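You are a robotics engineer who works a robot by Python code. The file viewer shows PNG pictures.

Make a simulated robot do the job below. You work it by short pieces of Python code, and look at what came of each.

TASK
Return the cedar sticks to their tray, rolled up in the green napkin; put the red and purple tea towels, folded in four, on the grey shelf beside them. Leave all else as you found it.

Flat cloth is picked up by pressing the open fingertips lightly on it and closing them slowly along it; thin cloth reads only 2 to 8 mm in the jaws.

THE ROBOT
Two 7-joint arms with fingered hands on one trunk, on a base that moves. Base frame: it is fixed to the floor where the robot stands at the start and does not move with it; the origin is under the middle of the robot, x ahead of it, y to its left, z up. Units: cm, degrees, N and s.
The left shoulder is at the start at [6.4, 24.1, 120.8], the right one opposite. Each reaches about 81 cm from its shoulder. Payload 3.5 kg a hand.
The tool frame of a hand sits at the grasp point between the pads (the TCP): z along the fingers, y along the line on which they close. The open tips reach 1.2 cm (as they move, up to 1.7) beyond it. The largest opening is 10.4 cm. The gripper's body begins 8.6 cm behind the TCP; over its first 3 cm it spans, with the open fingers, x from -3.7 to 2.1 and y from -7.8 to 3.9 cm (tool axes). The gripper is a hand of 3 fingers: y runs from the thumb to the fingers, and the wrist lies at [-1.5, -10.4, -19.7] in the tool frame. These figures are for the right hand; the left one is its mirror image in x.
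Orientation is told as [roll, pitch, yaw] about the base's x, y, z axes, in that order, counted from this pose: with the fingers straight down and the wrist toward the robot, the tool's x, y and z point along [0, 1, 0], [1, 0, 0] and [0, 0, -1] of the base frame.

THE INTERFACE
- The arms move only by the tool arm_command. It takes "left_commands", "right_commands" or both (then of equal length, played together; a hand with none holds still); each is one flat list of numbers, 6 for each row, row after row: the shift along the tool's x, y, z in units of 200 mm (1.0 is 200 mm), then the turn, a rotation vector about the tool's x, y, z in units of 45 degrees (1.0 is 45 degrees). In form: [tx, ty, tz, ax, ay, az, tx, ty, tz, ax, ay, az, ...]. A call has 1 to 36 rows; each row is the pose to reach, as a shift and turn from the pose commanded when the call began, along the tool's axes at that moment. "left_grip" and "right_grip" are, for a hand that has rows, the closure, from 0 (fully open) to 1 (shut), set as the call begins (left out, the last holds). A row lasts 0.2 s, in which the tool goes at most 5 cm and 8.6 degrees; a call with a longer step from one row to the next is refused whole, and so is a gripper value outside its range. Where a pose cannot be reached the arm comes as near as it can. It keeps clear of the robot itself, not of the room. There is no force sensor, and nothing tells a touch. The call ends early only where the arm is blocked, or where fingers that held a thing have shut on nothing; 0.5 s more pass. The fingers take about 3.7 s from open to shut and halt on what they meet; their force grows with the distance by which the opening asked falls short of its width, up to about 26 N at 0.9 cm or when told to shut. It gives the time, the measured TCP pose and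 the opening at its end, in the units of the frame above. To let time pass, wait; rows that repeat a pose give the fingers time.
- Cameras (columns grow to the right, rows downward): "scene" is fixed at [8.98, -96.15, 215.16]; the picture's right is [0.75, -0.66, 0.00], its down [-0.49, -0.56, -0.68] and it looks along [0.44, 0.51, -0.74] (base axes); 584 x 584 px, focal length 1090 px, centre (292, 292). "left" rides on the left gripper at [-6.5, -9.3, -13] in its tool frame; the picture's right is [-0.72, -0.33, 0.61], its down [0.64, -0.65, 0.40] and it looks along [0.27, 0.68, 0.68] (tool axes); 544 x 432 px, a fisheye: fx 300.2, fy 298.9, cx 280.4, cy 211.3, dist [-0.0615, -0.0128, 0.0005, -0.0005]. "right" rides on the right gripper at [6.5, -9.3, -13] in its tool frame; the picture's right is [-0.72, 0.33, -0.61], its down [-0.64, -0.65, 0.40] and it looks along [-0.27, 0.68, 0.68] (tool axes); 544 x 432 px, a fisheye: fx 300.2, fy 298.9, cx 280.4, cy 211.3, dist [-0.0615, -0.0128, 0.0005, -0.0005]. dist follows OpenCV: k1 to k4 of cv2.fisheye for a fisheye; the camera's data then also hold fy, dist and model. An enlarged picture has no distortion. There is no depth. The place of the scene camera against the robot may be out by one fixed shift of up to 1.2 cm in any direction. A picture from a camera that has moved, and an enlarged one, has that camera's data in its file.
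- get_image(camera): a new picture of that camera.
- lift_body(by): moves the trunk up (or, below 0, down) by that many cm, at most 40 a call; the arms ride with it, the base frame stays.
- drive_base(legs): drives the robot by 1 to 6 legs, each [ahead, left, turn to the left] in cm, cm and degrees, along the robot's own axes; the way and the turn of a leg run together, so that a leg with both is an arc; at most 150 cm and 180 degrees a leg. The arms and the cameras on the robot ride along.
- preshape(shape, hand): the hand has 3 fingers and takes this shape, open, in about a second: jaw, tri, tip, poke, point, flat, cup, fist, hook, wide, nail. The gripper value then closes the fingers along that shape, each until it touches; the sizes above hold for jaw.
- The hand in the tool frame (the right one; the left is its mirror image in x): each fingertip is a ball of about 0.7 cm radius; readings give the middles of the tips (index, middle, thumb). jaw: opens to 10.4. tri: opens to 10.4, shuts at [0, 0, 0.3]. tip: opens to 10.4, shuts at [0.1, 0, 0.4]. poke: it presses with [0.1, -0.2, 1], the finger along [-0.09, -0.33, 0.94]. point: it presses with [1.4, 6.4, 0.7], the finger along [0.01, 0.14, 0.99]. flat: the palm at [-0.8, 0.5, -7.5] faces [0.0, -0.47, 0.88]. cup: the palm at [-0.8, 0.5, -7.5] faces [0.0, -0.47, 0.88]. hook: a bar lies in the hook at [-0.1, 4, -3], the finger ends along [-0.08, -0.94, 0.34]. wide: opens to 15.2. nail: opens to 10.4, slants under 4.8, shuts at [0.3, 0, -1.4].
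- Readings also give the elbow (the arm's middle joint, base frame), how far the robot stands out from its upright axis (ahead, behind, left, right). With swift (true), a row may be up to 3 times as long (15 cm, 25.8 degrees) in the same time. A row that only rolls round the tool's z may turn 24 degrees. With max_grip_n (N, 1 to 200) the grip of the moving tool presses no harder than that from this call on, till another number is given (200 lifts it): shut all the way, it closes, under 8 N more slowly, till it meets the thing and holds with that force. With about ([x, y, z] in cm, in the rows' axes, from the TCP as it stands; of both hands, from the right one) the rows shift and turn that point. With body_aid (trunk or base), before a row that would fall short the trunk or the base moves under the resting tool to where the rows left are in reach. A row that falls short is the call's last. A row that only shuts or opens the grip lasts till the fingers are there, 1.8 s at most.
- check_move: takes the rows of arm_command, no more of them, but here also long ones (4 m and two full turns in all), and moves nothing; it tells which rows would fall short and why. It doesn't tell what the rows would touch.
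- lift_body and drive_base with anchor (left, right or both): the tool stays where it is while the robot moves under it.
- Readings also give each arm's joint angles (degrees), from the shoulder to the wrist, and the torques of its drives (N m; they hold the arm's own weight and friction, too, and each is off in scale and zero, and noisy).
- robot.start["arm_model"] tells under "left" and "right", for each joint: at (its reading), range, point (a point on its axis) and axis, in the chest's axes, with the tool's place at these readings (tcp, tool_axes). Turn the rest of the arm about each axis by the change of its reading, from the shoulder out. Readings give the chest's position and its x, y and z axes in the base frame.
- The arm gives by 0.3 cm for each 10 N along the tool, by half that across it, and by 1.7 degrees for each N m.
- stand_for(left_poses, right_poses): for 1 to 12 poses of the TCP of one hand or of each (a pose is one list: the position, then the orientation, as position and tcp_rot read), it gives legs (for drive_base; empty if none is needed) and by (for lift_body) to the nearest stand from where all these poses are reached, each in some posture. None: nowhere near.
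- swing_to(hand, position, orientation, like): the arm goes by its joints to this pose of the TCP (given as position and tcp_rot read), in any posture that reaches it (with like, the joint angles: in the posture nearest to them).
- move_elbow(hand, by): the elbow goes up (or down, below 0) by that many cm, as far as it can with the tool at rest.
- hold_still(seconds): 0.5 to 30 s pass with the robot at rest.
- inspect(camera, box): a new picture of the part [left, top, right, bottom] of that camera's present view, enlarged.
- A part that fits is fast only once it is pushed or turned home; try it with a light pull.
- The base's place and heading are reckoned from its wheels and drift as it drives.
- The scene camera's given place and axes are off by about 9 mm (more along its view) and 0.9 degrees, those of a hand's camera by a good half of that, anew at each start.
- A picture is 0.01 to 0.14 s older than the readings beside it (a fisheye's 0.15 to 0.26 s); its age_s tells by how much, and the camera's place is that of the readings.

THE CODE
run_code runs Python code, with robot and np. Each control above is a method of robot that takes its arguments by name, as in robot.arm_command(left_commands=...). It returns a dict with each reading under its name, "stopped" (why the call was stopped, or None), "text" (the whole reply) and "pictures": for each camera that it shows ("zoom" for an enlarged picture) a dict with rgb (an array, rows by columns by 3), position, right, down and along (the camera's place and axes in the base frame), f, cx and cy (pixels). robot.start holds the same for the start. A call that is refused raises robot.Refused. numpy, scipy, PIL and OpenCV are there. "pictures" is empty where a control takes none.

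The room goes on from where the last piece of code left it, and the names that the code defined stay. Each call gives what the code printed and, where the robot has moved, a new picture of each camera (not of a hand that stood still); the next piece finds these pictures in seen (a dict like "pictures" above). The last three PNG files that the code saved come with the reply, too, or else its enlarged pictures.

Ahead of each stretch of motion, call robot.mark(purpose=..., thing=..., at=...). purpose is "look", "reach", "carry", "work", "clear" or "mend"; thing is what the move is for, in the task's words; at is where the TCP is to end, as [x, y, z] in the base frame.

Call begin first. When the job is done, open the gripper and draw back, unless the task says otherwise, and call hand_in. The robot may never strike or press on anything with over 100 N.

Request:
begin()

```text
The code runs in /workdir/runs/start0.
time: 0.0
left_position: [55.28, -3.16, 136.49]
left_tcp_rot: [0.2, 0.0, 0.1]
left_gripper_width: 10.37
left_shape: jaw
left_fingertips: [[-0.63, 5.76, 0.26], [1.11, 5.91, 0.41], [0.03, -5.88, 0.2]]
left_joint angles: [137.0, -19.5, -69.4, 15.0, 71.5, -97.7, 33.7]
left_joint torques: [10.05, 4.95, 2.55, 0.6, -0.63, 0.44, 0.13]
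left_elbow: [26.9, 11.4, 139.2]
right_position: [37.19, -39.46, 142.09]
right_tcp_rot: [0.1, -0.1, 0.0]
right_gripper_width: 10.37
right_shape: jaw
right_fingertips: [[0.56, 5.78, 0.32], [-1.08, 5.94, 0.34], [0.08, -5.86, 0.27]]
right_joint angles: [160.1, 57.5, -89.0, 77.8, -80.5, 115.2, -157.4]
right_joint torques: [7.16, -7.8, 2.59, -1.2, -0.15, -0.44, 0.08]
right_elbow: [14.8, -47.9, 137.4]
trunk travel left (down, up): [-30.5, 45.0]
robot x, y, heading: [0.21, -0.35, -0.2]
stands out: [63.0, 24.0, 31.0, 54.0]
chest position: [4.46, -0.0, 121.05]
chest axes: [[0.9923, 0.0, -0.1237], [0.0, 1.0, 0.0], [0.1237, 0.0, 0.9923]]
at 0 s; pictures: scene, right, left
```

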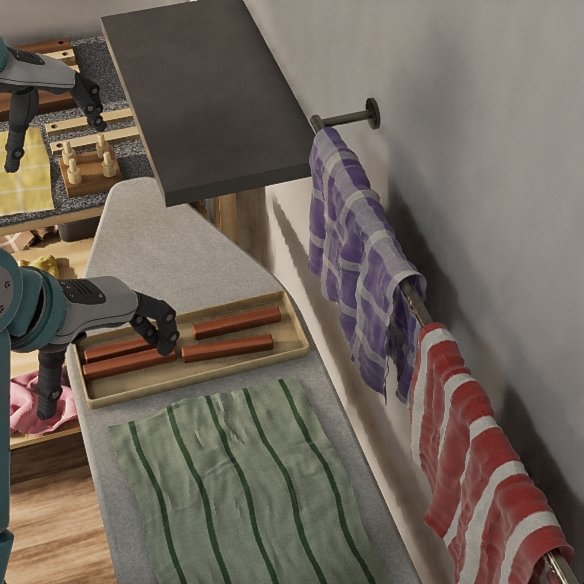

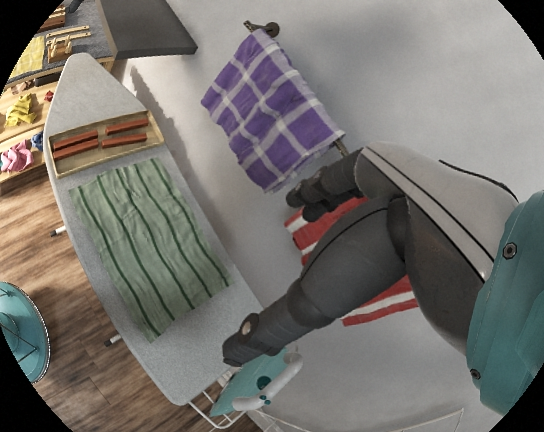

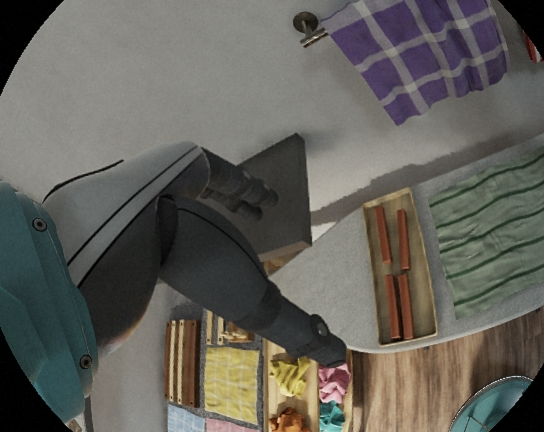

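```python
import numpy as np, cv2, json
from PIL import Image
S=robot.start
print(S.keys())
for k,v in S['pictures'].items():
    print(k,{a:b for a,b in v.items() if a!='rgb'})
    Image.fromarray(v['rgb']).resize((v['rgb'].shape[1]*2,v['rgb'].shape[0]*2),Image.LANCZOS).save(f'start_{k}.png')
print(S['arm_model'])
print(S.get('text'))
```

```text
dict_keys(['stopped', 'text', 'time', 'left_position', 'left_tcp_rot', 'left_gripper_width', 'left_shape', 'left_fingertips', 'left_joint angles', 'left_joint torques', 'left_elbow', 'right_position', 'right_tcp_rot', 'right_gripper_width', 'right_shape', 'right_fingertips', 'right_joint angles', 'right_joint torques', 'right_elbow', 'trunk travel left (down, up)', 'robot x, y, heading', 'stands out', 'chest position', 'chest axes', 'pictures', 'arm_model'])
scene {'position': array([  8.98, -96.15, 215.16]), 'right': array([ 0.7524, -0.6587,  0.    ]), 'down': array([-0.486 , -0.5552, -0.675 ]), 'along': array([ 0.4446,  0.5079, -0.7378]), 'f': 1089.8, 'cx': 292.0, 'cy': 292.0, 'age_s': 0.076}
right {'position': array([ 27.81, -33.  , 155.1 ]), 'right': array([ 0.3244, -0.7206,  0.6127]), 'down': array([-0.6526, -0.6394, -0.4066]), 'along': array([ 0.6848, -0.268 , -0.6777]), 'f': 300.2, 'cx': 280.4, 'cy': 211.3, 'fy': 298.9, 'dist': array([-0.0615, -0.0128,  0.0005, -0.0005]), 'model': 'fisheye', 'age_s': 0.166}
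left {'position': array([ 45.98,  -9.69, 149.37]), 'right': array([-0.3253, -0.7175, -0.6159]), 'down': array([-0.6534,  0.6414, -0.4021]), 'along': array([ 0.6836,  0.2716, -0.6775]), 'f': 300.2, 'cx': 280.4, 'cy': 211.3, 'fy': 298.9, 'dist': array([-0.0615, -0.0128,  0.0005, -0.0005]), 'model': 'fisheye', 'age_s': 0.171}
{'left': {'at': [136.98, -19.54, -69.41, 15.01, 71.51, -97.73, 33.75], 'range': [[-66.0, 170.0], [-23.0, 147.0], [-147.0, 147.0], [2.0, 144.0], [-164.0, 164.0], [-115.0, 115.0], [-172.0, 172.0]], 'point': [[2.0, 17.35, 0.0], [2.0, 24.05, 0.0], [7.82, 21.03, 6.23], [20.04, 11.43, 20.81], [26.27, 8.72, 27.25], [35.72, -1.73, 39.9], [39.55, -1.71, 35.95]], 'axis': [[0.0, -1.0, 0.0], [-0.7311, 0.0, 0.6823], [-0.643, 0.3345, -0.689], [0.6042, -0.3314, -0.7247], [-0.4991, 0.5516, -0.6683], [-0.3976, -0.831, -0.389], [-0.6959, -0.0033, 0.7182]], 'slides': [False, False, False, False, False, False, False], 'tcp': [48.52, -3.16, 21.61], 'tool_axes': [[-0.0017, 1.0, 0.0029], [0.9923, 0.0014, 0.1235], [0.1235, 0.0031, -0.9923]]}, 'right': {'at': [160.14, 57.5, -89.0, 77.78, -80.52, 115.18, -157.4], 'range': [[-66.0, 170.0], [-23.0, 147.0], [-147.0, 147.0], [2.0, 144.0], [-164.0, 164.0], [-115.0, 115.0], [-172.0, 172.0]], 'point': [[2.0, -17.35, 0.0], [2.0, -24.05, 0.0], [3.65, -31.68, 4.57], [8.28, -47.95, 17.54], [11.32, -47.55, 26.38], [17.05, -40.99, 43.19], [20.88, -40.99, 39.25]], 'axis': [[0.0, -1.0, 0.0], [0.9405, 0.0, -0.3397], [0.1825, -0.8434, 0.5053], [-0.9454, -0.0094, 0.3257], [0.3025, 0.3465, 0.8879], [-0.2752, 0.9237, -0.2667], [0.6972, 0.0007, -0.7169]], 'slides': [False, False, False, False, False, False, False], 'tcp': [29.88, -39.46, 24.93], 'tool_axes': [[0.0003, 1.0, 0.0013], [0.9921, -0.0005, 0.1253], [0.1253, 0.0013, -0.9921]]}}
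time: 0.0
left_position: [55.28, -3.16, 136.49]
left_tcp_rot: [0.2, 0.0, 0.1]
left_gripper_width: 10.37
left_shape: jaw
left_fingertips: [[-0.63, 5.76, 0.26], [1.11, 5.91, 0.41], [0.03, -5.88, 0.2]]
left_joint angles: [137.0, -19.5, -69.4, 15.0, 71.5, -97.7, 33.7]
left_joint torques: [10.05, 4.95, 2.55, 0.6, -0.63, 0.44, 0.13]
left_elbow: [26.9, 11.4, 139.2]
right_position: [37.19, -39.46, 142.09]
right_tcp_rot: [0.1, -0.1, 0.0]
right_gripper_width: 10.37
right_shape: jaw
right_fingertips: [[0.56, 5.78, 0.32], [-1.08, 5.94, 0.34], [0.08, -5.86, 0.27]]
right_joint angles: [160.1, 57.5, -89.0, 77.8, -80.5, 115.2, -157.4]
right_joint torques: [7.16, -7.8, 2.59, -1.2, -0.15, -0.44, 0.08]
right_elbow: [14.8, -47.9, 137.4]
trunk travel left (down, up): [-30.5, 45.0]
robot x, y, heading: [0.21, -0.35, -0.2]
stands out: [63.0, 24.0, 31.0, 54.0]
chest position: [4.46, -0.0, 121.05]
chest axes: [[0.9923, 0.0, -0.1237], [0.0, 1.0, 0.0], [0.1237, 0.0, 0.9923]]
at 0 s; pictures: start_scene.png, start_right.png, start_left.png
```

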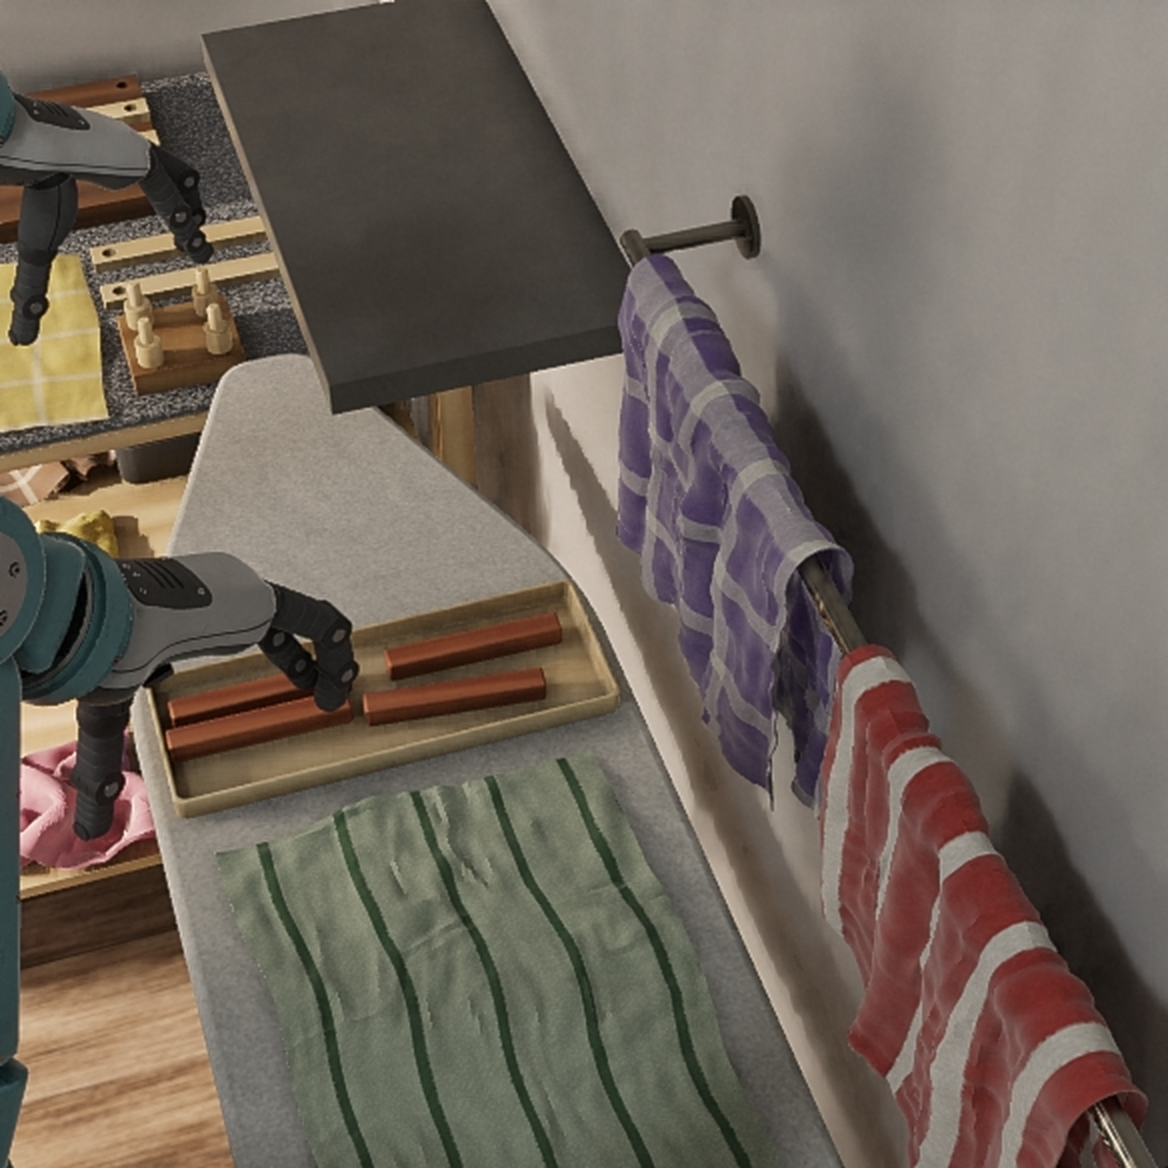

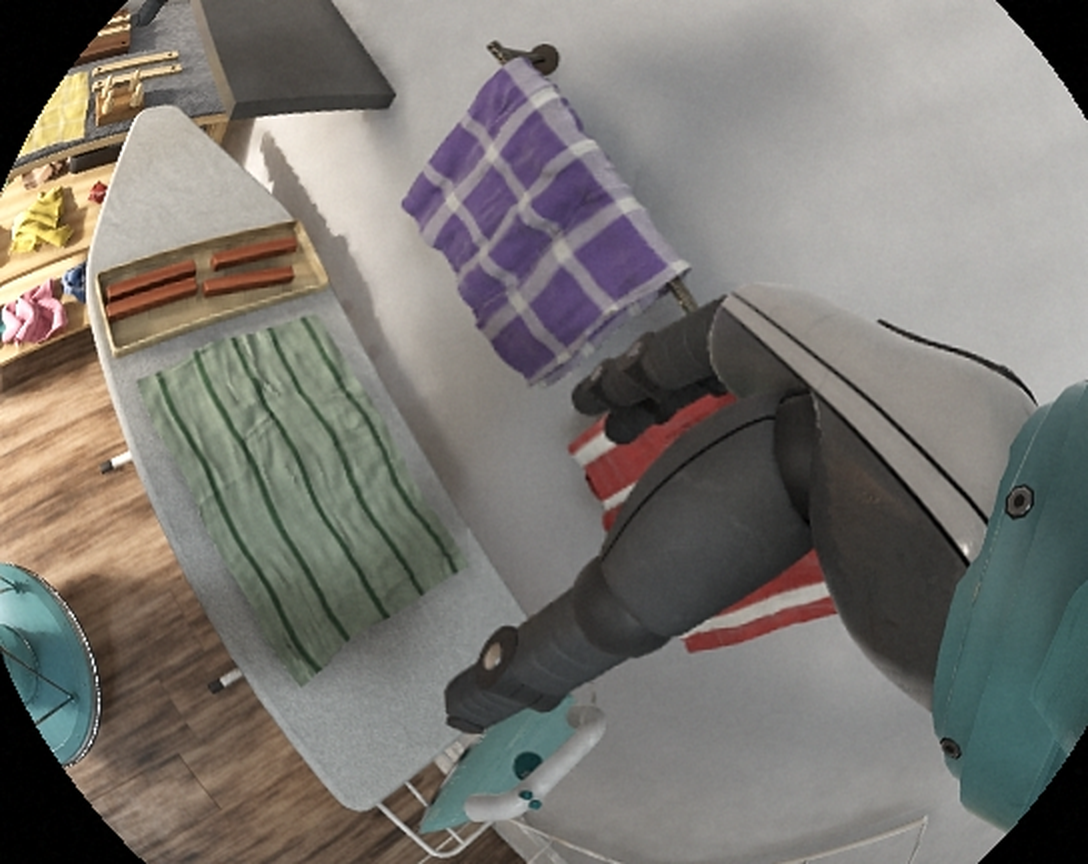

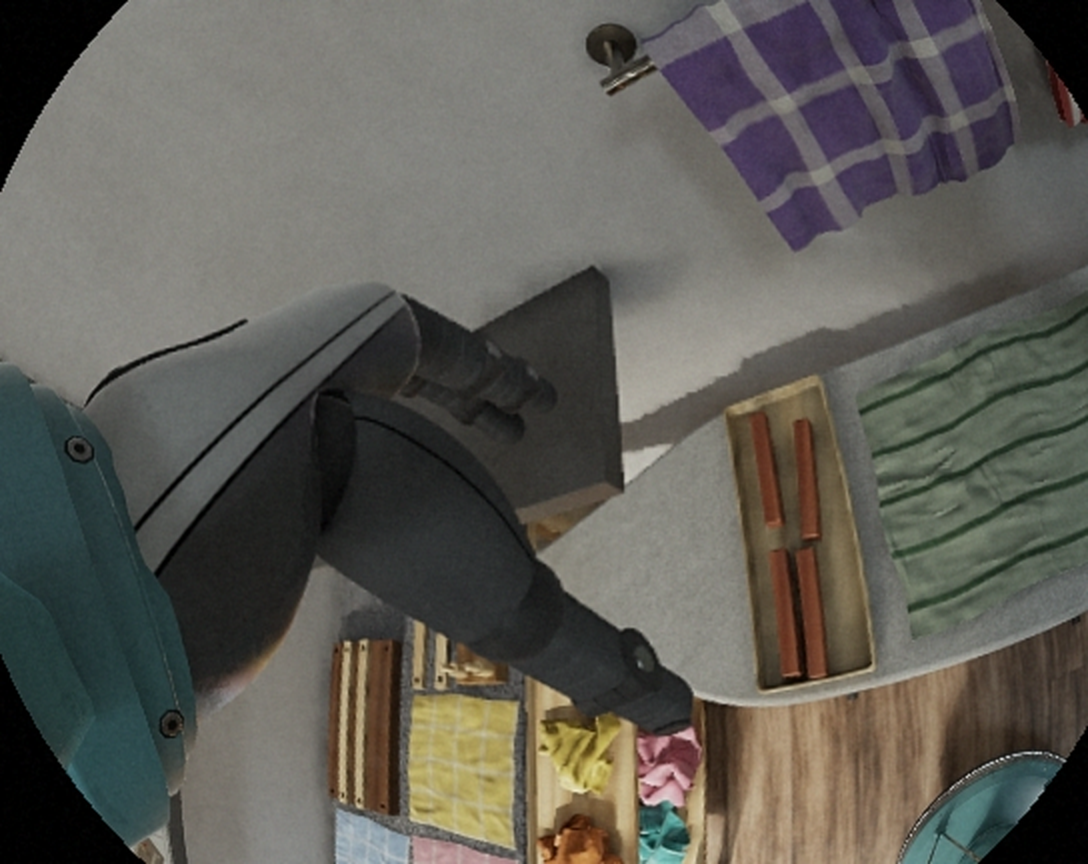

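```python
from scipy.spatial.transform import Rotation as Rot
def axes(p): return np.array([p['right'],p['down'],p['along']],float)
def ray(p,u,v):
    if p.get('model')=='fisheye':
        x=(u-p['cx'])/p['f']; y=(v-p['cy'])/p['fy']
        td=np.hypot(x,y); k=p['dist']; t=td
        for _ in range(30):
            t2=t*t
            f=t*(1+k[0]*t2+k[1]*t2**2+k[2]*t2**3+k[3]*t2**4)-td
            df=1+3*k[0]*t2+5*k[1]*t2**2+7*k[2]*t2**3+9*k[3]*t2**4
            t-=f/df
        d=np.array([np.sin(t)*x/max(td,1e-9),np.sin(t)*y/max(td,1e-9),np.cos(t)])
    else:
        d=np.array([(u-p['cx'])/p['f'],(v-p['cy'])/p.get('fy',p['f']),1.0])
    d=d@axes(p); return np.array(p['position'],float),d/np.linalg.norm(d)
def proj(p,X):
    X=np.asarray(X,float); c=(X-p['position'])@axes(p).T
    if p.get('model')=='fisheye':
        r=np.hypot(c[...,0],c[...,1]); t=np.arctan2(r,c[...,2]); k=p['dist']; t2=t*t
        td=t*(1+k[0]*t2+k[1]*t2**2+k[2]*t2**3+k[3]*t2**4)
        td=np.where(t>1.45,10,td)
        return np.stack([p['cx']+p['f']*td*c[...,0]/np.maximum(r,1e-9),p['cy']+p['fy']*td*c[...,1]/np.maximum(r,1e-9)],-1)
    return np.stack([p['cx']+p['f']*c[...,0]/c[...,2],p['cy']+p.get('fy',p['f'])*c[...,1]/c[...,2]],-1)
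def onz(p,u,v,z):
    o,d=ray(p,u,v); return o+d*(z-o[2])/d[2]
def onx(p,u,v,x):
    o,d=ray(p,u,v); return o+d*(x-o[0])/d[0]
def tri(*obs):
    A=np.zeros((3,3));b=np.zeros(3);R=[]
    for p,u,v in obs:
        o,d=ray(p,u,v);M=np.eye(3)-np.outer(d,d);A+=M;b+=M@o;R.append((o,M))
    X=np.linalg.solve(A,b)
    return np.round(X,2),np.round([np.linalg.norm(M@(X-o)) for o,M in R],2)
np.set_printoptions(suppress=True,precision=2,linewidth=150)
P0=S['pictures'];sc,ri,le=P0['scene'],P0['right'],P0['left']
h=lambda p,u,v:(p,u/2-.25,v/2-.25)
pts={
'tray near right':[h(sc,182,802),h(ri,115,348),h(le,874,668)],
'tray far right':[h(sc,619,693),h(ri,329,282),h(le,820,377)],
'tray far left':[h(sc,568,581),h(ri,299,222),h(le,726,410)],
'tray near left':[h(ri,98,274),h(le,759,690)],
'nap near left':[h(sc,217,853),h(ri,137,380),h(le,914,636)],
'nap far left':[h(sc,595,757),h(ri,318,316),h(le,857,393)],
'shelf near right top':[h(sc,330,385),h(ri,234,104),h(le,612,484)],
'shelf near right bot':[h(sc,333,413),h(ri,232,119),h(le,624,490)],
'shelf far right top':[h(ri,393,92),h(le,594,266)],
'rail end':[h(sc,630,236),h(ri,492,46),h(le,606,87)],
'rail mount':[h(sc,745,226),h(ri,544,59),h(le,610,45)],
'purple bl':[h(sc,618,538),h(ri,402,205),h(le,796,251)],
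'purple br':[h(sc,772,790),h(ri,532,385),h(le,1014,148)],
}
for k,v in pts.items(): print(k,*tri(*v))
```

```text
tray near right [52.77 -2.65 85.68] [2.38 2.05 0.57]
tray far right [ 82.67 -17.61  89.  ] [2.73 1.59 1.16]
tray far left [87.07 -6.66 89.75] [2.92 1.35 1.65]
tray near left [58.28  7.9  89.34] [0.18 0.18]
nap near left [52.6  -7.84 84.72] [2.54 1.83 0.95]
nap far left [ 78.69 -19.8   86.64] [2.88 1.51 1.39]
shelf near right top [ 71.88   2.05 113.46] [2.48 1.08 1.47]
shelf near right bot [ 72.23   2.04 110.99] [2.85 1.23 1.77]
shelf far right top [ 95.78  -6.27 113.71] [0. 0.]
rail end [ 81.53 -17.61 132.85] [2.03 0.84 1.42]
rail mount [ 87.62 -21.38 132.86] [2.15 1.04 1.43]
purple bl [ 78.6  -21.32 111.99] [2.77 1.34 1.51]
purple br [ 70.53 -44.4  112.5 ] [1.9  1.22 0.99]
at 0 s; pictures: none, as the robot has not moved
```

```python
def zoom(cam,box,name=None):
    r=robot.inspect(camera=cam,box=box); p=r['pictures']['zoom']
    if name: Image.fromarray(p['rgb']).save(name+'.png')
    return p
z1=zoom('scene',[50,260,330,440],'z1')
z2=zoom('right',[20,90,200,270],'z2')
z3=zoom('left',[320,170,500,360],'z3')
for z in (z1,z2,z3): print(z['rgb'].shape,{a:b for a,b in z.items() if a!='rgb'})
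```

```text
(584, 584, 3) {'position': array([  8.98, -96.15, 215.16]), 'right': array([ 0.75, -0.66,  0.  ]), 'down': array([-0.49, -0.56, -0.68]), 'along': array([ 0.44,  0.51, -0.74]), 'f': 2272.9, 'cx': 504.7, 'cy': 171.0, 'age_s': 0.076}
(544, 544, 3) {'position': array([ 27.81, -33.  , 155.1 ]), 'right': array([ 0.32, -0.72,  0.61]), 'down': array([-0.65, -0.64, -0.41]), 'along': array([ 0.68, -0.27, -0.68]), 'f': 425.6, 'cx': 661.6, 'cy': 360.6, 'age_s': 0.166}
(544, 544, 3) {'position': array([ 45.98,  -9.69, 149.37]), 'right': array([-0.33, -0.72, -0.62]), 'down': array([-0.65,  0.64, -0.4 ]), 'along': array([ 0.68,  0.27, -0.68]), 'f': 536.5, 'cx': -72.0, 'cy': 111.4, 'age_s': 0.171}
at 0 s; pictures: z1.png, z2.png, z3.png
```

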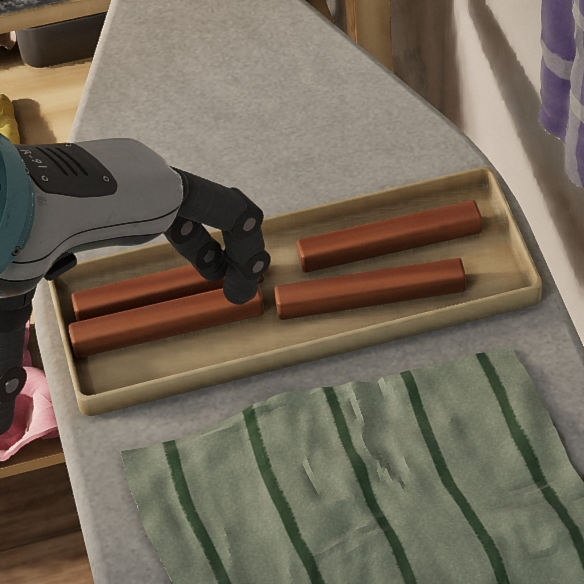

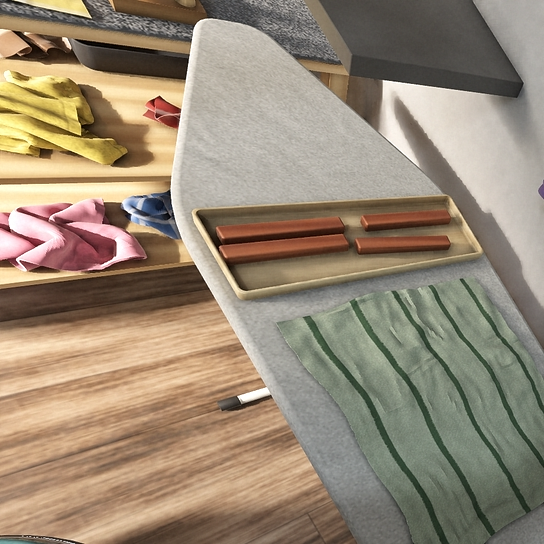

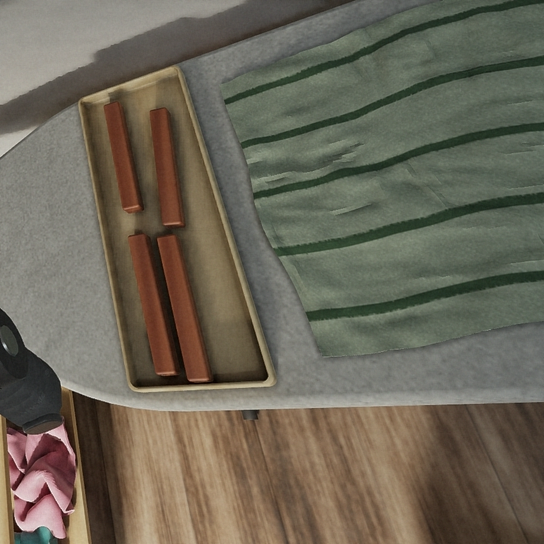

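```python
R0=np.array([[0,1,0],[1,0,0],[0,0,-1]],float).T
def Rm(rpy): return Rot.from_euler('xyz',rpy,degrees=True).as_matrix()@R0
def rpy_of(R): return Rot.from_matrix(R@R0.T).as_euler('xyz',degrees=True)
def tips(st,hand): return np.array(st[hand+'_position'])+np.array(st[hand+'_fingertips'])@Rm(st[hand+'_tcp_rot']).T
for hand in('left','right'): print(tips(S,hand),proj(sc,tips(S,hand)))
def draw(p,X,name,r=None,col=(0,255,0)):
    im=p['rgb'].copy()
    for x in np.atleast_2d(X):
        u=proj(p,x); rr=3 if r is None else int(r*p['f']/np.linalg.norm(x-p['position']))
        cv2.circle(im,(int(round(u[0])),int(round(u[1]))),rr,col,1)
    Image.fromarray(im).save(name+'.png')
za=zoom('scene',[0,60,130,190]); draw(za,tips(S,'left'),'a',0.7); print(proj(za,tips(S,'left')))
zb=zoom('scene',[30,280,190,440]); draw(zb,tips(S,'right'),'b',0.7); print(proj(zb,tips(S,'right')))
zc=zoom('right',[60,150,330,432],'c')
```

```text
[[ 61.04  -3.78 136.23]
 [ 61.19  -2.04 136.08]
 [ 49.4   -3.14 136.29]] [[107.89  94.02]
 [100.67  87.71]
 [ 19.52 132.63]]
[[ 42.97 -38.9  141.78]
 [ 43.13 -40.54 141.76]
 [ 31.33 -39.38 141.81]] [[157.49 305.59]
 [169.87 315.16]
 [ 50.57 375.65]]
[[484.78 152.87]
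 [452.32 124.53]
 [ 87.78 326.28]]
[[465.36  93.39]
 [510.55 128.33]
 [ 75.12 349.12]]
at 0 s; pictures: a.png, b.png, c.png
```

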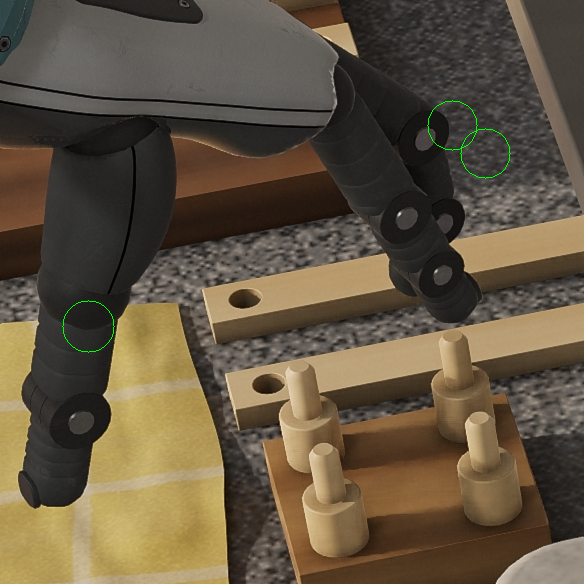

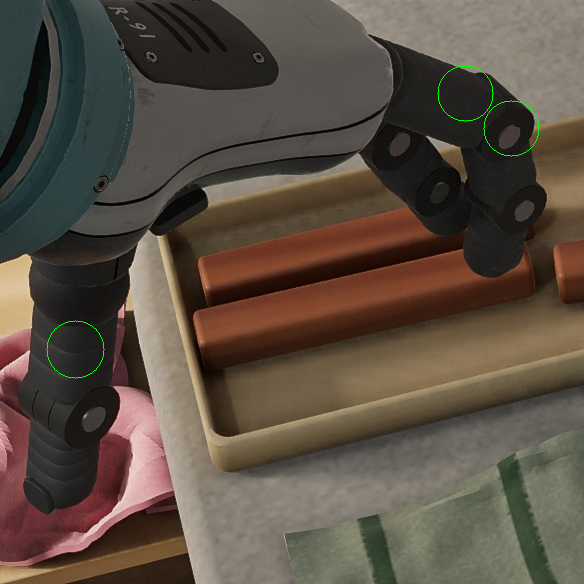

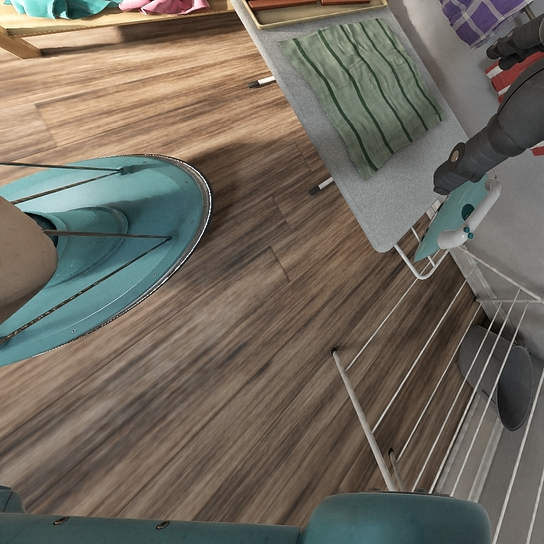

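```python
zd=zoom('right',[200,150,380,390]); draw(zd,tips(S,'right'),'a',0.7); print(proj(zd,tips(S,'right')))
ze=zoom('left',[200,150,380,390]); draw(ze,tips(S,'left'),'b',0.7); print(proj(ze,tips(S,'left')))
zf=zoom('scene',[150,80,400,330],'c')
```

```text
[[274.14 103.87]
 [305.27 129.25]
 [144.08 430.75]]
[[218.81 102.11]
 [188.04 131.01]
 [344.35 436.05]]
at 0 s; pictures: a.png, b.png, c.png
```

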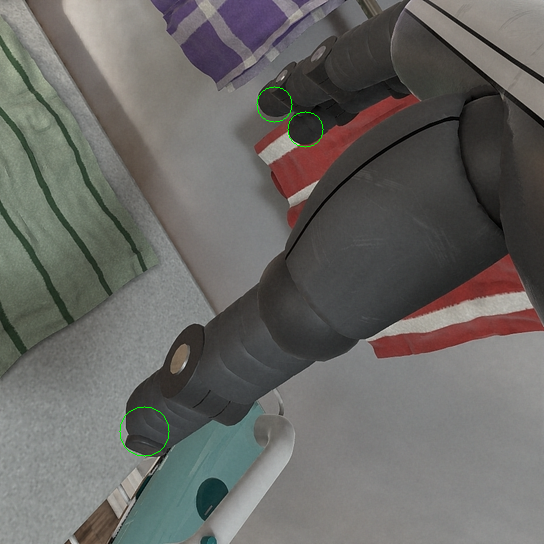

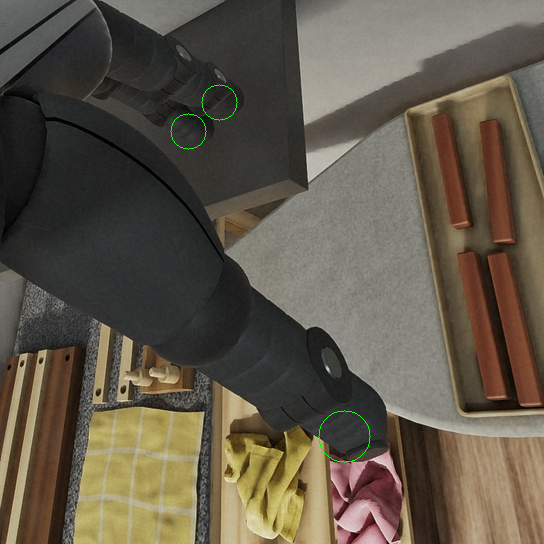

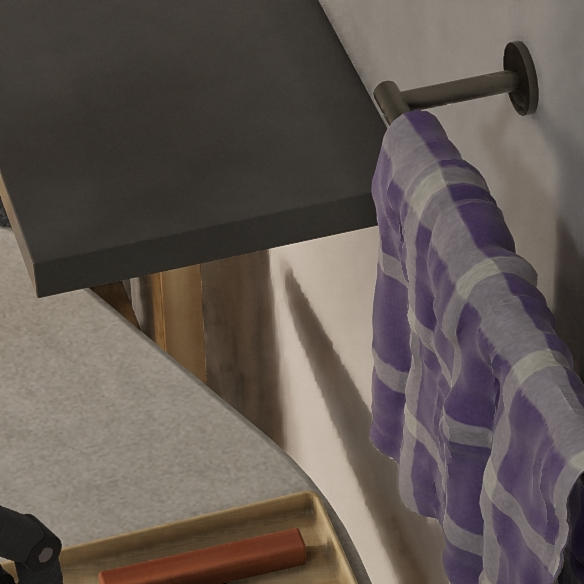

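```python
zg=zoom('right',[90,0,300,130],'a')
zh=zoom('left',[270,0,440,260],'b')
zi=zoom('right',[190,10,430,330],'c')
```

```text
at 0 s; pictures: a.png, b.png, c.png
```

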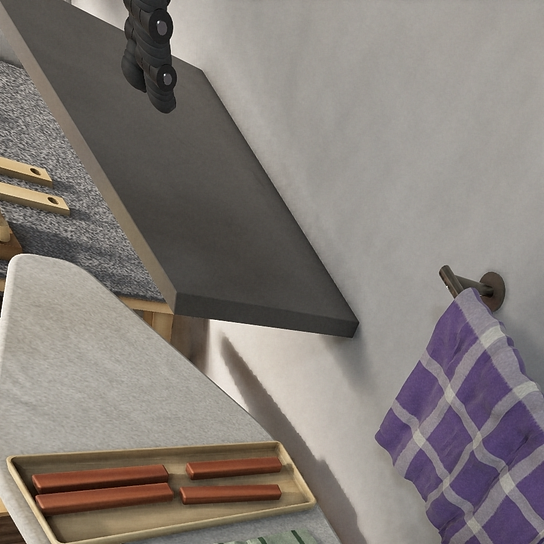

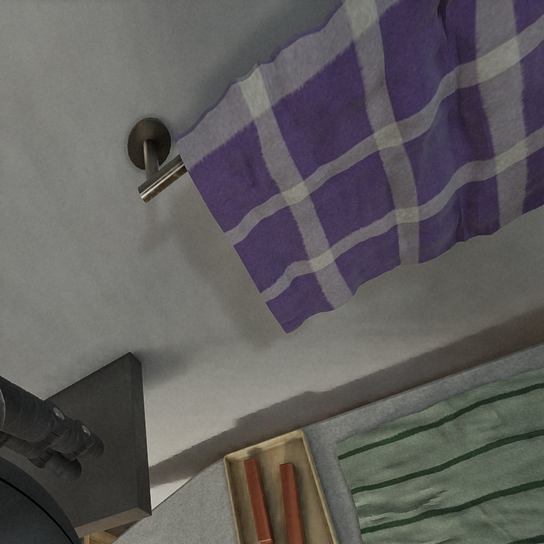

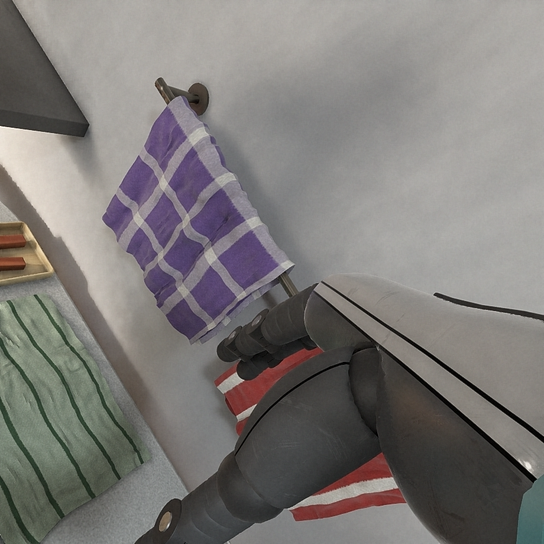

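```python
from scipy.optimize import least_squares
for p in (sc,z1,za,zb,zf): p['cam']='scene'
for p in (ri,z2,zc,zd,zg,zi): p['cam']='right'
for p in (le,z3,ze,zh): p['cam']='left'
CAL={c:np.zeros(6) for c in('scene','left','right')}
def cor(p,cal=None):
    c=(cal or CAL)[p['cam']]; A=axes(p)
    A2=Rot.from_rotvec(np.radians(c[:3])).as_matrix()@A
    q=dict(p); q['right'],q['down'],q['along']=A2; q['position']=np.array(p['position'])+c[3:]@A
    return q
OBS={
'nap_nl':[(z1,120,451),(z2,275,322),(z3,321,357)],
's1':[(z1,169,441),(z2,307,317),(z3,307,316)],
's2':[(z1,248,408),(z2,353,301),(z3,273,251)],
's3':[(z1,328,387),(z2,395,291),(z3,253,195)],
's4':[(z1,406,372),(z2,432,285),(z3,241,144)],
's5':[(z1,481,353),(z2,463,279),(z3,225,101)],
'nap_fl':[(z1,515,350),(z2,476,278),(z3,222,83)],
'sh_nr_top':[(zf,34,263),(zg,177,292),(zh,138,507)],
'sh_nr_bot':[(zf,38,297),(zg,174,314),(zh,152,514)],
'sh_fr_top':[(zg,359,322),(zh,131,352)],
'sh_fr_bot':[(zg,352,338),(zh,141,364)],
'rail_end':[(zf,385,90),(zg,445,271),(zh,143,195)],
'p_bl':[(zf,370,439),(zg,375,437),(zh,287,334)],
'p_x1':[(zi,180,212),(zh,388,137)],
'p_x2':[(zi,160,252),(zh,408,215)],
'p_x3':[(zi,138,215),(zh,322,261)],
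'p_x4':[(zi,159,174),(zh,295,194)],
'tray_fl':[(z1,489,170),(zg,278,442),(z3,80,101)],
'tray_fr':[(z1,540,287),(zg,316,501),(z3,178,66)],
'tray_nr':[(z1,82,400),(z2,240,294),(z3,275,384)],
'tray_nl':[(z2,192,210),(z3,129,389)],
}
tl,tr=tips(S,'left'),tips(S,'right')
KN=[(za,452,298,tl[0]),(za,55,481,tl[2]),(zb,493,249,tr[1]),(zb,441,212,tr[0]),(zb,66,484,tr[2]),(zg,164,101,tl[0]),(zg,138,79,tl[1]),
 (zd,274,100,tr[0]),(zd,305,129,tr[1]),(zd,148,430,tr[2]),(ze,226,100,tl[0]),(ze,195,130,tl[1]),(ze,353,430,tl[2])]
def bundle(OBS,KN,show=True):
    names=list(OBS); X0=np.array([tri(*[(cor(p),u,v) for p,u,v in OBS[n]])[0] for n in names])
    def unpack(x): return {'scene':x[:6],'left':x[6:12],'right':x[12:18]},x[18:].reshape(-1,3)
    def res(x):
        cal,X=unpack(x); r=[]
        r+=list(cal['scene']/np.array([.9,.9,.9,1.2,1.2,1.5]))
        for c in('left','right'): r+=list(cal[c]/np.array([.5,.5,.5,.3,.3,.5]))
        for n,Xi in zip(names,X):
            for p,u,v in OBS[n]: r+=list((proj(cor(p,cal),Xi)-[u,v])/1.5)
        for p,u,v,Xk in KN: r+=list((proj(cor(p,cal),Xk)-[u,v])/4)
        return np.array(r)
    s=least_squares(res,np.r_[CAL['scene'],CAL['left'],CAL['right'],X0.ravel()],loss='soft_l1')
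    cal,X=unpack(s.x); CAL.update(cal)
    if show:
        print(CAL)
        for n,Xi in zip(names,X): print(n,Xi,[np.round(proj(cor(p),Xi)-[u,v],1).tolist() for p,u,v in OBS[n]])
        for p,u,v,Xk in KN: print(np.round(proj(cor(p),Xk)-[u,v],1),end=' ')
    return dict(zip(names,X))
PT=bundle(OBS,KN)
```

```text
{'scene': array([-1.12, -0.51, -0.61, -0.33, -0.98, -0.57]), 'left': array([ 0.43,  0.04, -0.04, -0.28, -0.17, -0.55]), 'right': array([-0.12,  0.55, -0.05,  0.09, -0.06, -0.34])}
nap_nl [52.25 -7.64 88.94] [[0.0, -0.0], [0.6, -0.0], [-0.1, 0.5]]
s1 [55.38 -9.05 88.66] [[0.1, 0.2], [0.1, -0.7], [0.1, 0.2]]
s2 [ 61.16 -10.64  88.94] [[0.8, -0.0], [-0.2, -1.2], [0.5, 0.9]]
s3 [ 66.52 -12.92  88.93] [[0.6, -0.2], [-0.7, -0.3], [0.4, 0.3]]
s4 [ 71.48 -15.62  89.02] [[0.5, -0.5], [-0.6, 0.4], [0.4, 0.4]]
s5 [ 76.69 -17.77  88.77] [[0.2, -0.1], [-0.7, -0.2], [0.2, -0.1]]
nap_fl [ 78.85 -19.01  88.48] [[0.1, -0.1], [-0.6, 0.2], [0.1, -0.2]]
sh_nr_top [ 74.08   4.02 113.19] [[-0.1, 0.1], [0.4, -0.1], [-0.2, 0.2]]
sh_nr_bot [ 74.01   3.92 110.48] [[-0.2, 0.4], [1.2, -0.4], [-0.5, 0.6]]
sh_fr_top [ 96.08  -6.06 113.44] [[-0.3, 0.2], [-0.2, -0.3]]
sh_fr_bot [ 96.77  -5.81 110.1 ] [[-0.3, 0.2], [-0.2, -0.3]]
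rail_end [ 83.76 -16.73 133.12] [[0.2, 0.7], [-0.4, -0.5], [-0.6, -0.4]]
p_bl [ 79.63 -20.37 112.5 ] [[0.3, -1.2], [-0.8, 1.1], [1.0, 0.4]]
p_x1 [ 73.53 -29.8  127.68] [[0.3, -0.2], [0.1, 0.1]]
p_x2 [ 74.52 -31.01 119.62] [[-0.7, 0.4], [-0.2, -0.4]]
p_x3 [ 77.23 -24.97 119.69] [[-1.1, 0.6], [-0.3, -0.6]]
p_x4 [ 76.37 -24.4  127.64] [[-0.6, 0.3], [-0.2, -0.3]]
tray_fl [88.53 -5.28 89.77] [[-0.5, 0.1], [1.3, 0.9], [-1.1, 0.0]]
tray_fr [ 83.23 -16.85  90.16] [[-0.3, -0.1], [0.4, 1.8], [-0.6, -0.2]]
tray_nr [52.07 -3.36 90.66] [[-2.9, 0.5], [1.2, -0.3], [-0.3, -0.8]]
tray_nl [57.4   8.49 90.06] [[0.3, -0.0], [-0.1, 0.3]]
[-1.5  2.2] [ 1.7 -3.6] [-0.9  1.5] [5.6 3.9] [-6.1 -6.3] [-4.5 -3.8] [-2.5 -5. ] [2.8 7. ] [2.5 2.9] [ 0.7 -3.3] [1.3 2.9] [2.1 1. ] [-0.8 -5.2]
at 0 s; pictures: none, as the robot has not moved
```

```python
TH=-24.0
def Wm(): return Rot.from_euler('z',TH,degrees=True).as_matrix()
def W(u,v=None,z=None):
    a=np.asarray(u,float) if v is None else np.array([u,v,z],float)
    return a@Wm().T
def B(X): return np.asarray(X,float)@Wm()
def ortho(p,z,ur,vr,s=10,name=None,grid=5,raw=False):
    q=p if raw else cor(p)
    us=np.arange(ur[1],ur[0],-1/s); vs=np.arange(vr[1],vr[0],-1/s)
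    U,V=np.meshgrid(us,vs,indexing='ij')
    uv=proj(q,W(np.stack([U,V,np.full_like(U,z)],-1))).astype(np.float32)
    im=cv2.remap(p['rgb'],uv[...,0],uv[...,1],cv2.INTER_CUBIC)
    if grid:
        ov=im.copy()
        for u in np.arange(np.ceil(ur[0]/grid)*grid,ur[1],grid):
            r=int(round((ur[1]-u)*s)); cv2.line(ov,(0,r),(im.shape[1],r),(0,255,255),1)
        for v in np.arange(np.ceil(vr[0]/grid)*grid,vr[1],grid):
            c=int(round((vr[1]-v)*s)); cv2.line(ov,(c,0),(c,im.shape[0]),(0,255,255),1)
        im=cv2.addWeighted(im,.75,ov,.25,0)
        for u in np.arange(np.ceil(ur[0]/grid)*grid,ur[1],grid):
            cv2.putText(im,f'{u:g}',(2,int((ur[1]-u)*s)-2),0,.4,(255,255,0),1)
        for v in np.arange(np.ceil(vr[0]/grid)*grid,vr[1],grid):
            cv2.putText(im,f'{v:g}',(int((vr[1]-v)*s)+2,12),0,.4,(255,255,0),1)
    if name: Image.fromarray(im).save(name+'.png')
    return im
for k,v in PT.items(): print(k,B(v))
ortho(ri,88.4,(35,100),(-70,80),8,'a'); ortho(sc,88.4,(35,100),(-70,80),8,'b'); ortho(le,88.4,(35,100),(-70,80),8,'c');
```

```text
nap_nl [50.84 14.27 88.94]
s1 [54.27 14.26 88.66]
s2 [60.2  15.15 88.94]
s3 [66.02 15.25 88.93]
s4 [71.65 14.8  89.02]
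s5 [77.28 14.96 88.77]
nap_fl [79.77 14.7  88.48]
sh_nr_top [ 66.04  33.8  113.19]
sh_nr_bot [ 66.02  33.68 110.48]
sh_fr_top [ 90.24  33.55 113.44]
sh_fr_bot [ 90.77  34.05 110.1 ]
rail_end [ 83.32  18.79 133.12]
p_bl [ 81.03  13.78 112.5 ]
p_x1 [ 79.29   2.69 127.68]
p_x2 [ 80.69   1.98 119.62]
p_x3 [ 80.71   8.6  119.69]
p_x4 [ 79.69   8.77 127.64]
tray_fl [83.02 31.19 89.77]
tray_fr [82.88 18.46 90.16]
tray_nr [48.94 18.11 90.66]
tray_nl [48.99 31.11 90.06]
at 0 s; pictures: a.png, b.png, c.png
```

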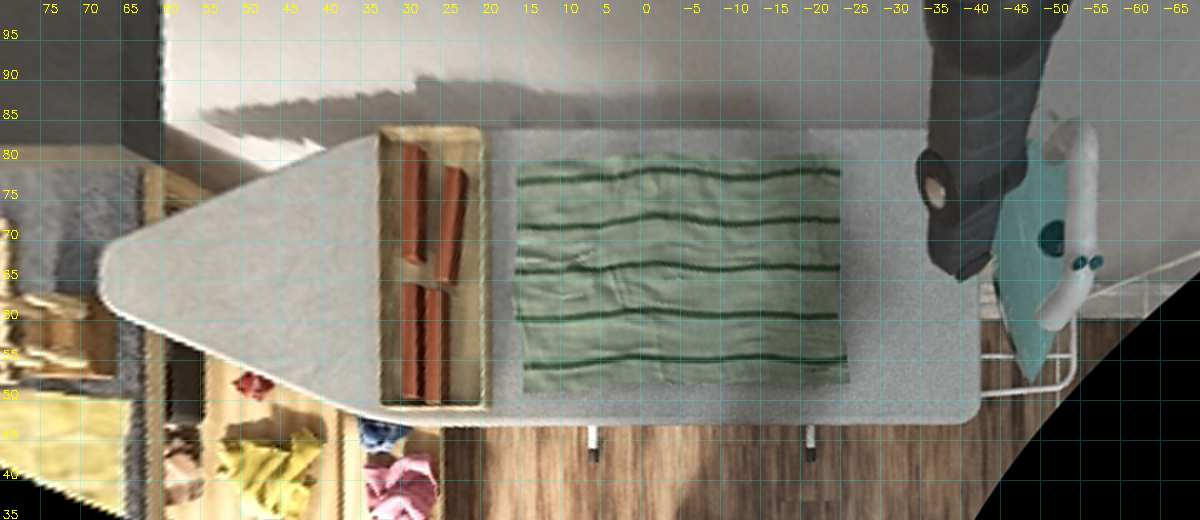

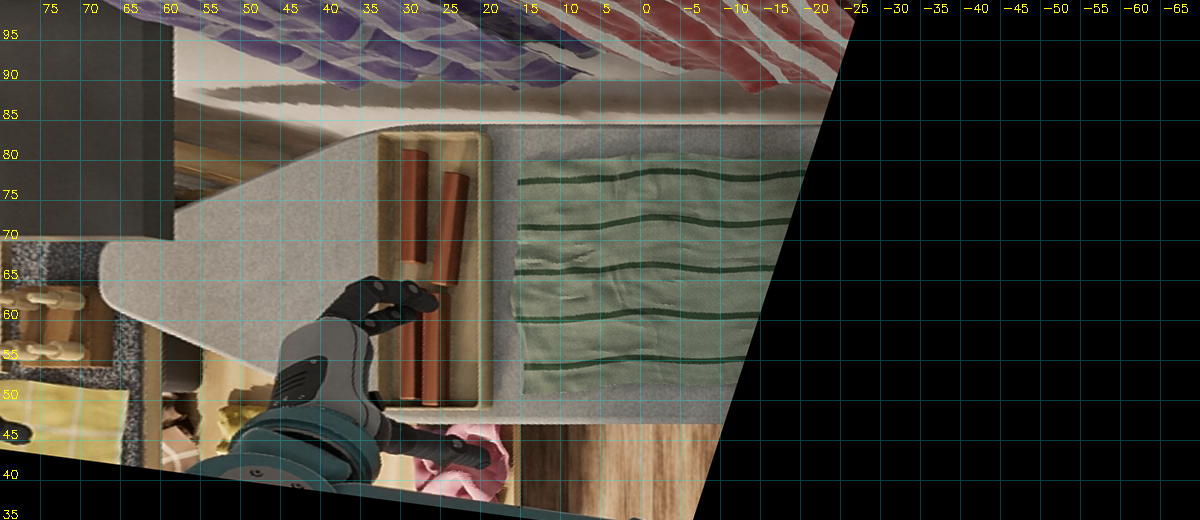

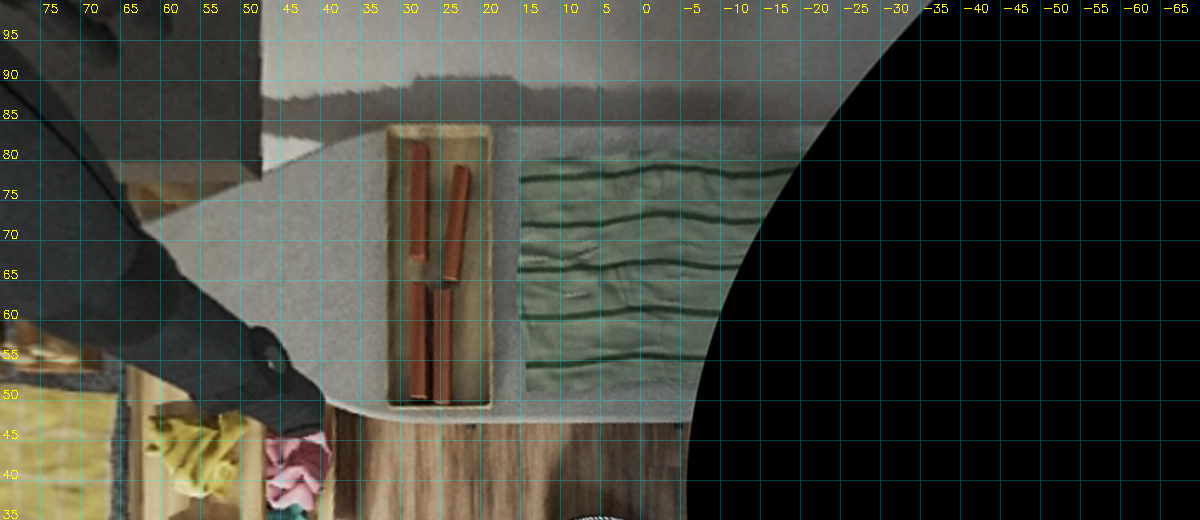

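```python
y1=zoom('scene',[60,285,320,410],'a')
y2=zoom('left',[350,180,450,350],'b')
y3=zoom('right',[40,100,170,185],'c')
```

```text
at 0 s; pictures: a.png, b.png, c.png
```

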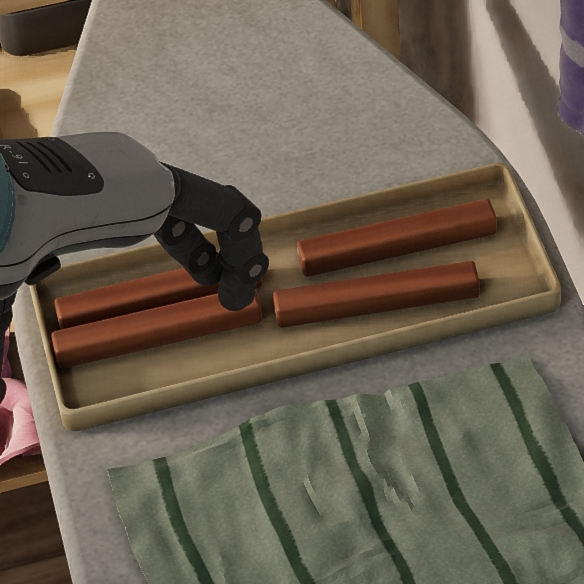

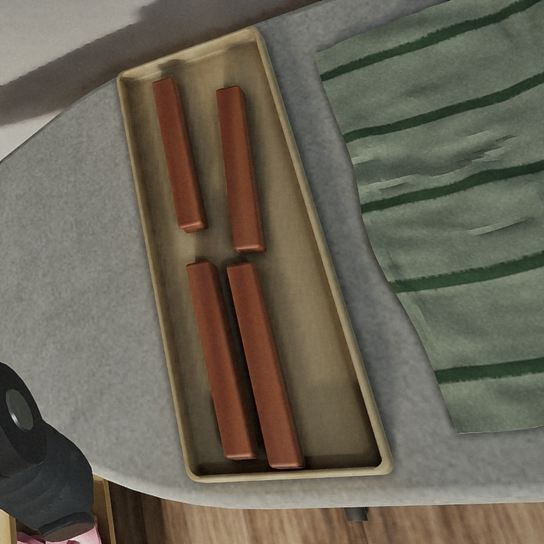

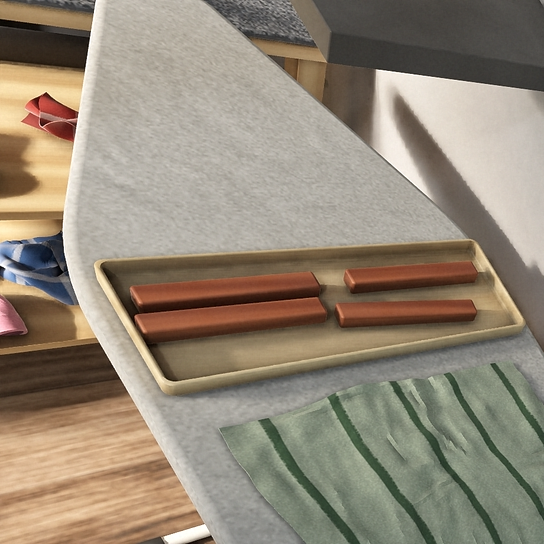

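```python
y1['cam']='scene';y2['cam']='left';y3['cam']='right'
def T(*obs):
    X,e=tri(*[(cor(p),u,v) for p,u,v in obs]); return B(X),e
def Z(p,u,v,z): return B(onz(cor(p),u,v,z))
def onu(p,a,b,u0):
    o,d=ray(cor(p),a,b); o=B(o);d=B(d); return o+d*(u0-o[0])/d[0]
def onv(p,a,b,v0):
    o,d=ray(cor(p),a,b); o=B(o);d=B(d); return o+d*(v0-o[1])/d[1]
print('far-left stick, far end top left',T((y1,490,199),(y2,153,81),(y3,470,261)))
print('far-left stick, near end top left',T((y1,297,241),(y2,180,226),(y3,344,270)))
print('far-right stick, far end top left',T((y1,473,261),(y2,217,88),(y3,470,299)))
print('far-right stick, near end top left',T((y1,273,291),(y2,235,249),(y3,336,304)))
print('near-right, near end top left',T((y1,52,334),(y2,270,465),(y3,135,315)))
print('near-left, near end top left',T((y1,55,298),(y2,225,456),(y3,130,287)))
for n,pp in {'FL':[(153,81),(176,78),(180,226),(205,222)],'FR':[(217,88),(242,86),(235,249),(263,246)],'NL':[(187,265),(215,264),(225,456),(254,455)],'NR':[(226,266),(254,263),(270,465),(303,464)]}.items():
    print(n,[Z(y2,a,b,90.3)[:2] for a,b in pp])
def orthou(p,u0,vr,zr,s=10,name=None,grid=5):
    q=cor(p); zs=np.arange(zr[1],zr[0],-1/s); vs=np.arange(vr[1],vr[0],-1/s)
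    Zz,V=np.meshgrid(zs,vs,indexing='ij')
    uv=proj(q,W(np.stack([np.full_like(V,u0),V,Zz],-1))).astype(np.float32)
    im=cv2.remap(p['rgb'],uv[...,0],uv[...,1],cv2.INTER_CUBIC); ov=im.copy()
    for z in np.arange(np.ceil(zr[0]/grid)*grid,zr[1],grid):
        r=int(round((zr[1]-z)*s)); cv2.line(ov,(0,r),(im.shape[1],r),(0,255,255),1)
    for v in np.arange(np.ceil(vr[0]/grid)*grid,vr[1],grid):
        c=int(round((vr[1]-v)*s)); cv2.line(ov,(c,0),(c,im.shape[0]),(0,255,255),1)
    im=cv2.addWeighted(im,.75,ov,.25,0)
    for z in np.arange(np.ceil(zr[0]/grid)*grid,zr[1],grid): cv2.putText(im,f'{z:g}',(2,int((zr[1]-z)*s)-2),0,.4,(255,255,0),1)
    for v in np.arange(np.ceil(vr[0]/grid)*grid,vr[1],grid): cv2.putText(im,f'{v:g}',(int((vr[1]-v)*s)+2,12),0,.4,(255,255,0),1)
    if name: Image.fromarray(im).save(name+'.png')
    return im
orthou(ri,81,(-65,25),(100,142),10,'a');orthou(sc,81,(-65,25),(100,142),10,'b');
print([Z(sc,*a,113.3) for a in [(101,17),(165,192)]])
zz=zoom('right',[190,280,420,432],'c'); zz['cam']='right'
```

```text
far-left stick, far end top left (array([80.85, 27.92, 90.4 ]), array([0.11, 0.13, 0.22]))
far-left stick, near end top left (array([66.99, 27.96, 90.66]), array([0.1 , 0.11, 0.19]))
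far-right stick, far end top left (array([78.02, 22.64, 90.61]), array([0.07, 0.14, 0.21]))
far-right stick, near end top left (array([64.39, 24.17, 90.54]), array([0.06, 0.01, 0.06]))
near-right, near end top left (array([49.51, 25.2 , 90.5 ]), array([0.03, 0.05, 0.06]))
near-left, near end top left (array([50.22, 27.98, 90.67]), array([0.09, 0.03, 0.11]))
FL [array([80.99, 27.84]), array([80.53, 25.79]), array([67.21, 28.02]), array([67.08, 26.  ])]
FR [array([78.32, 22.63]), array([77.79, 20.67]), array([64.47, 24.22]), array([64.27, 22.19])]
NL [array([63.97, 28.08]), array([63.63, 25.94]), array([50.28, 28.09]), array([50.24, 26.12])]
NR [array([63.31, 25.16]), array([63.14, 23.11]), array([49.58, 25.23]), array([49.54, 23.14])]
[array([ 66.23,  81.55, 113.3 ]), array([ 66.11,  33.8 , 113.3 ])]
at 0 s; pictures: a.png, b.png, c.png
```

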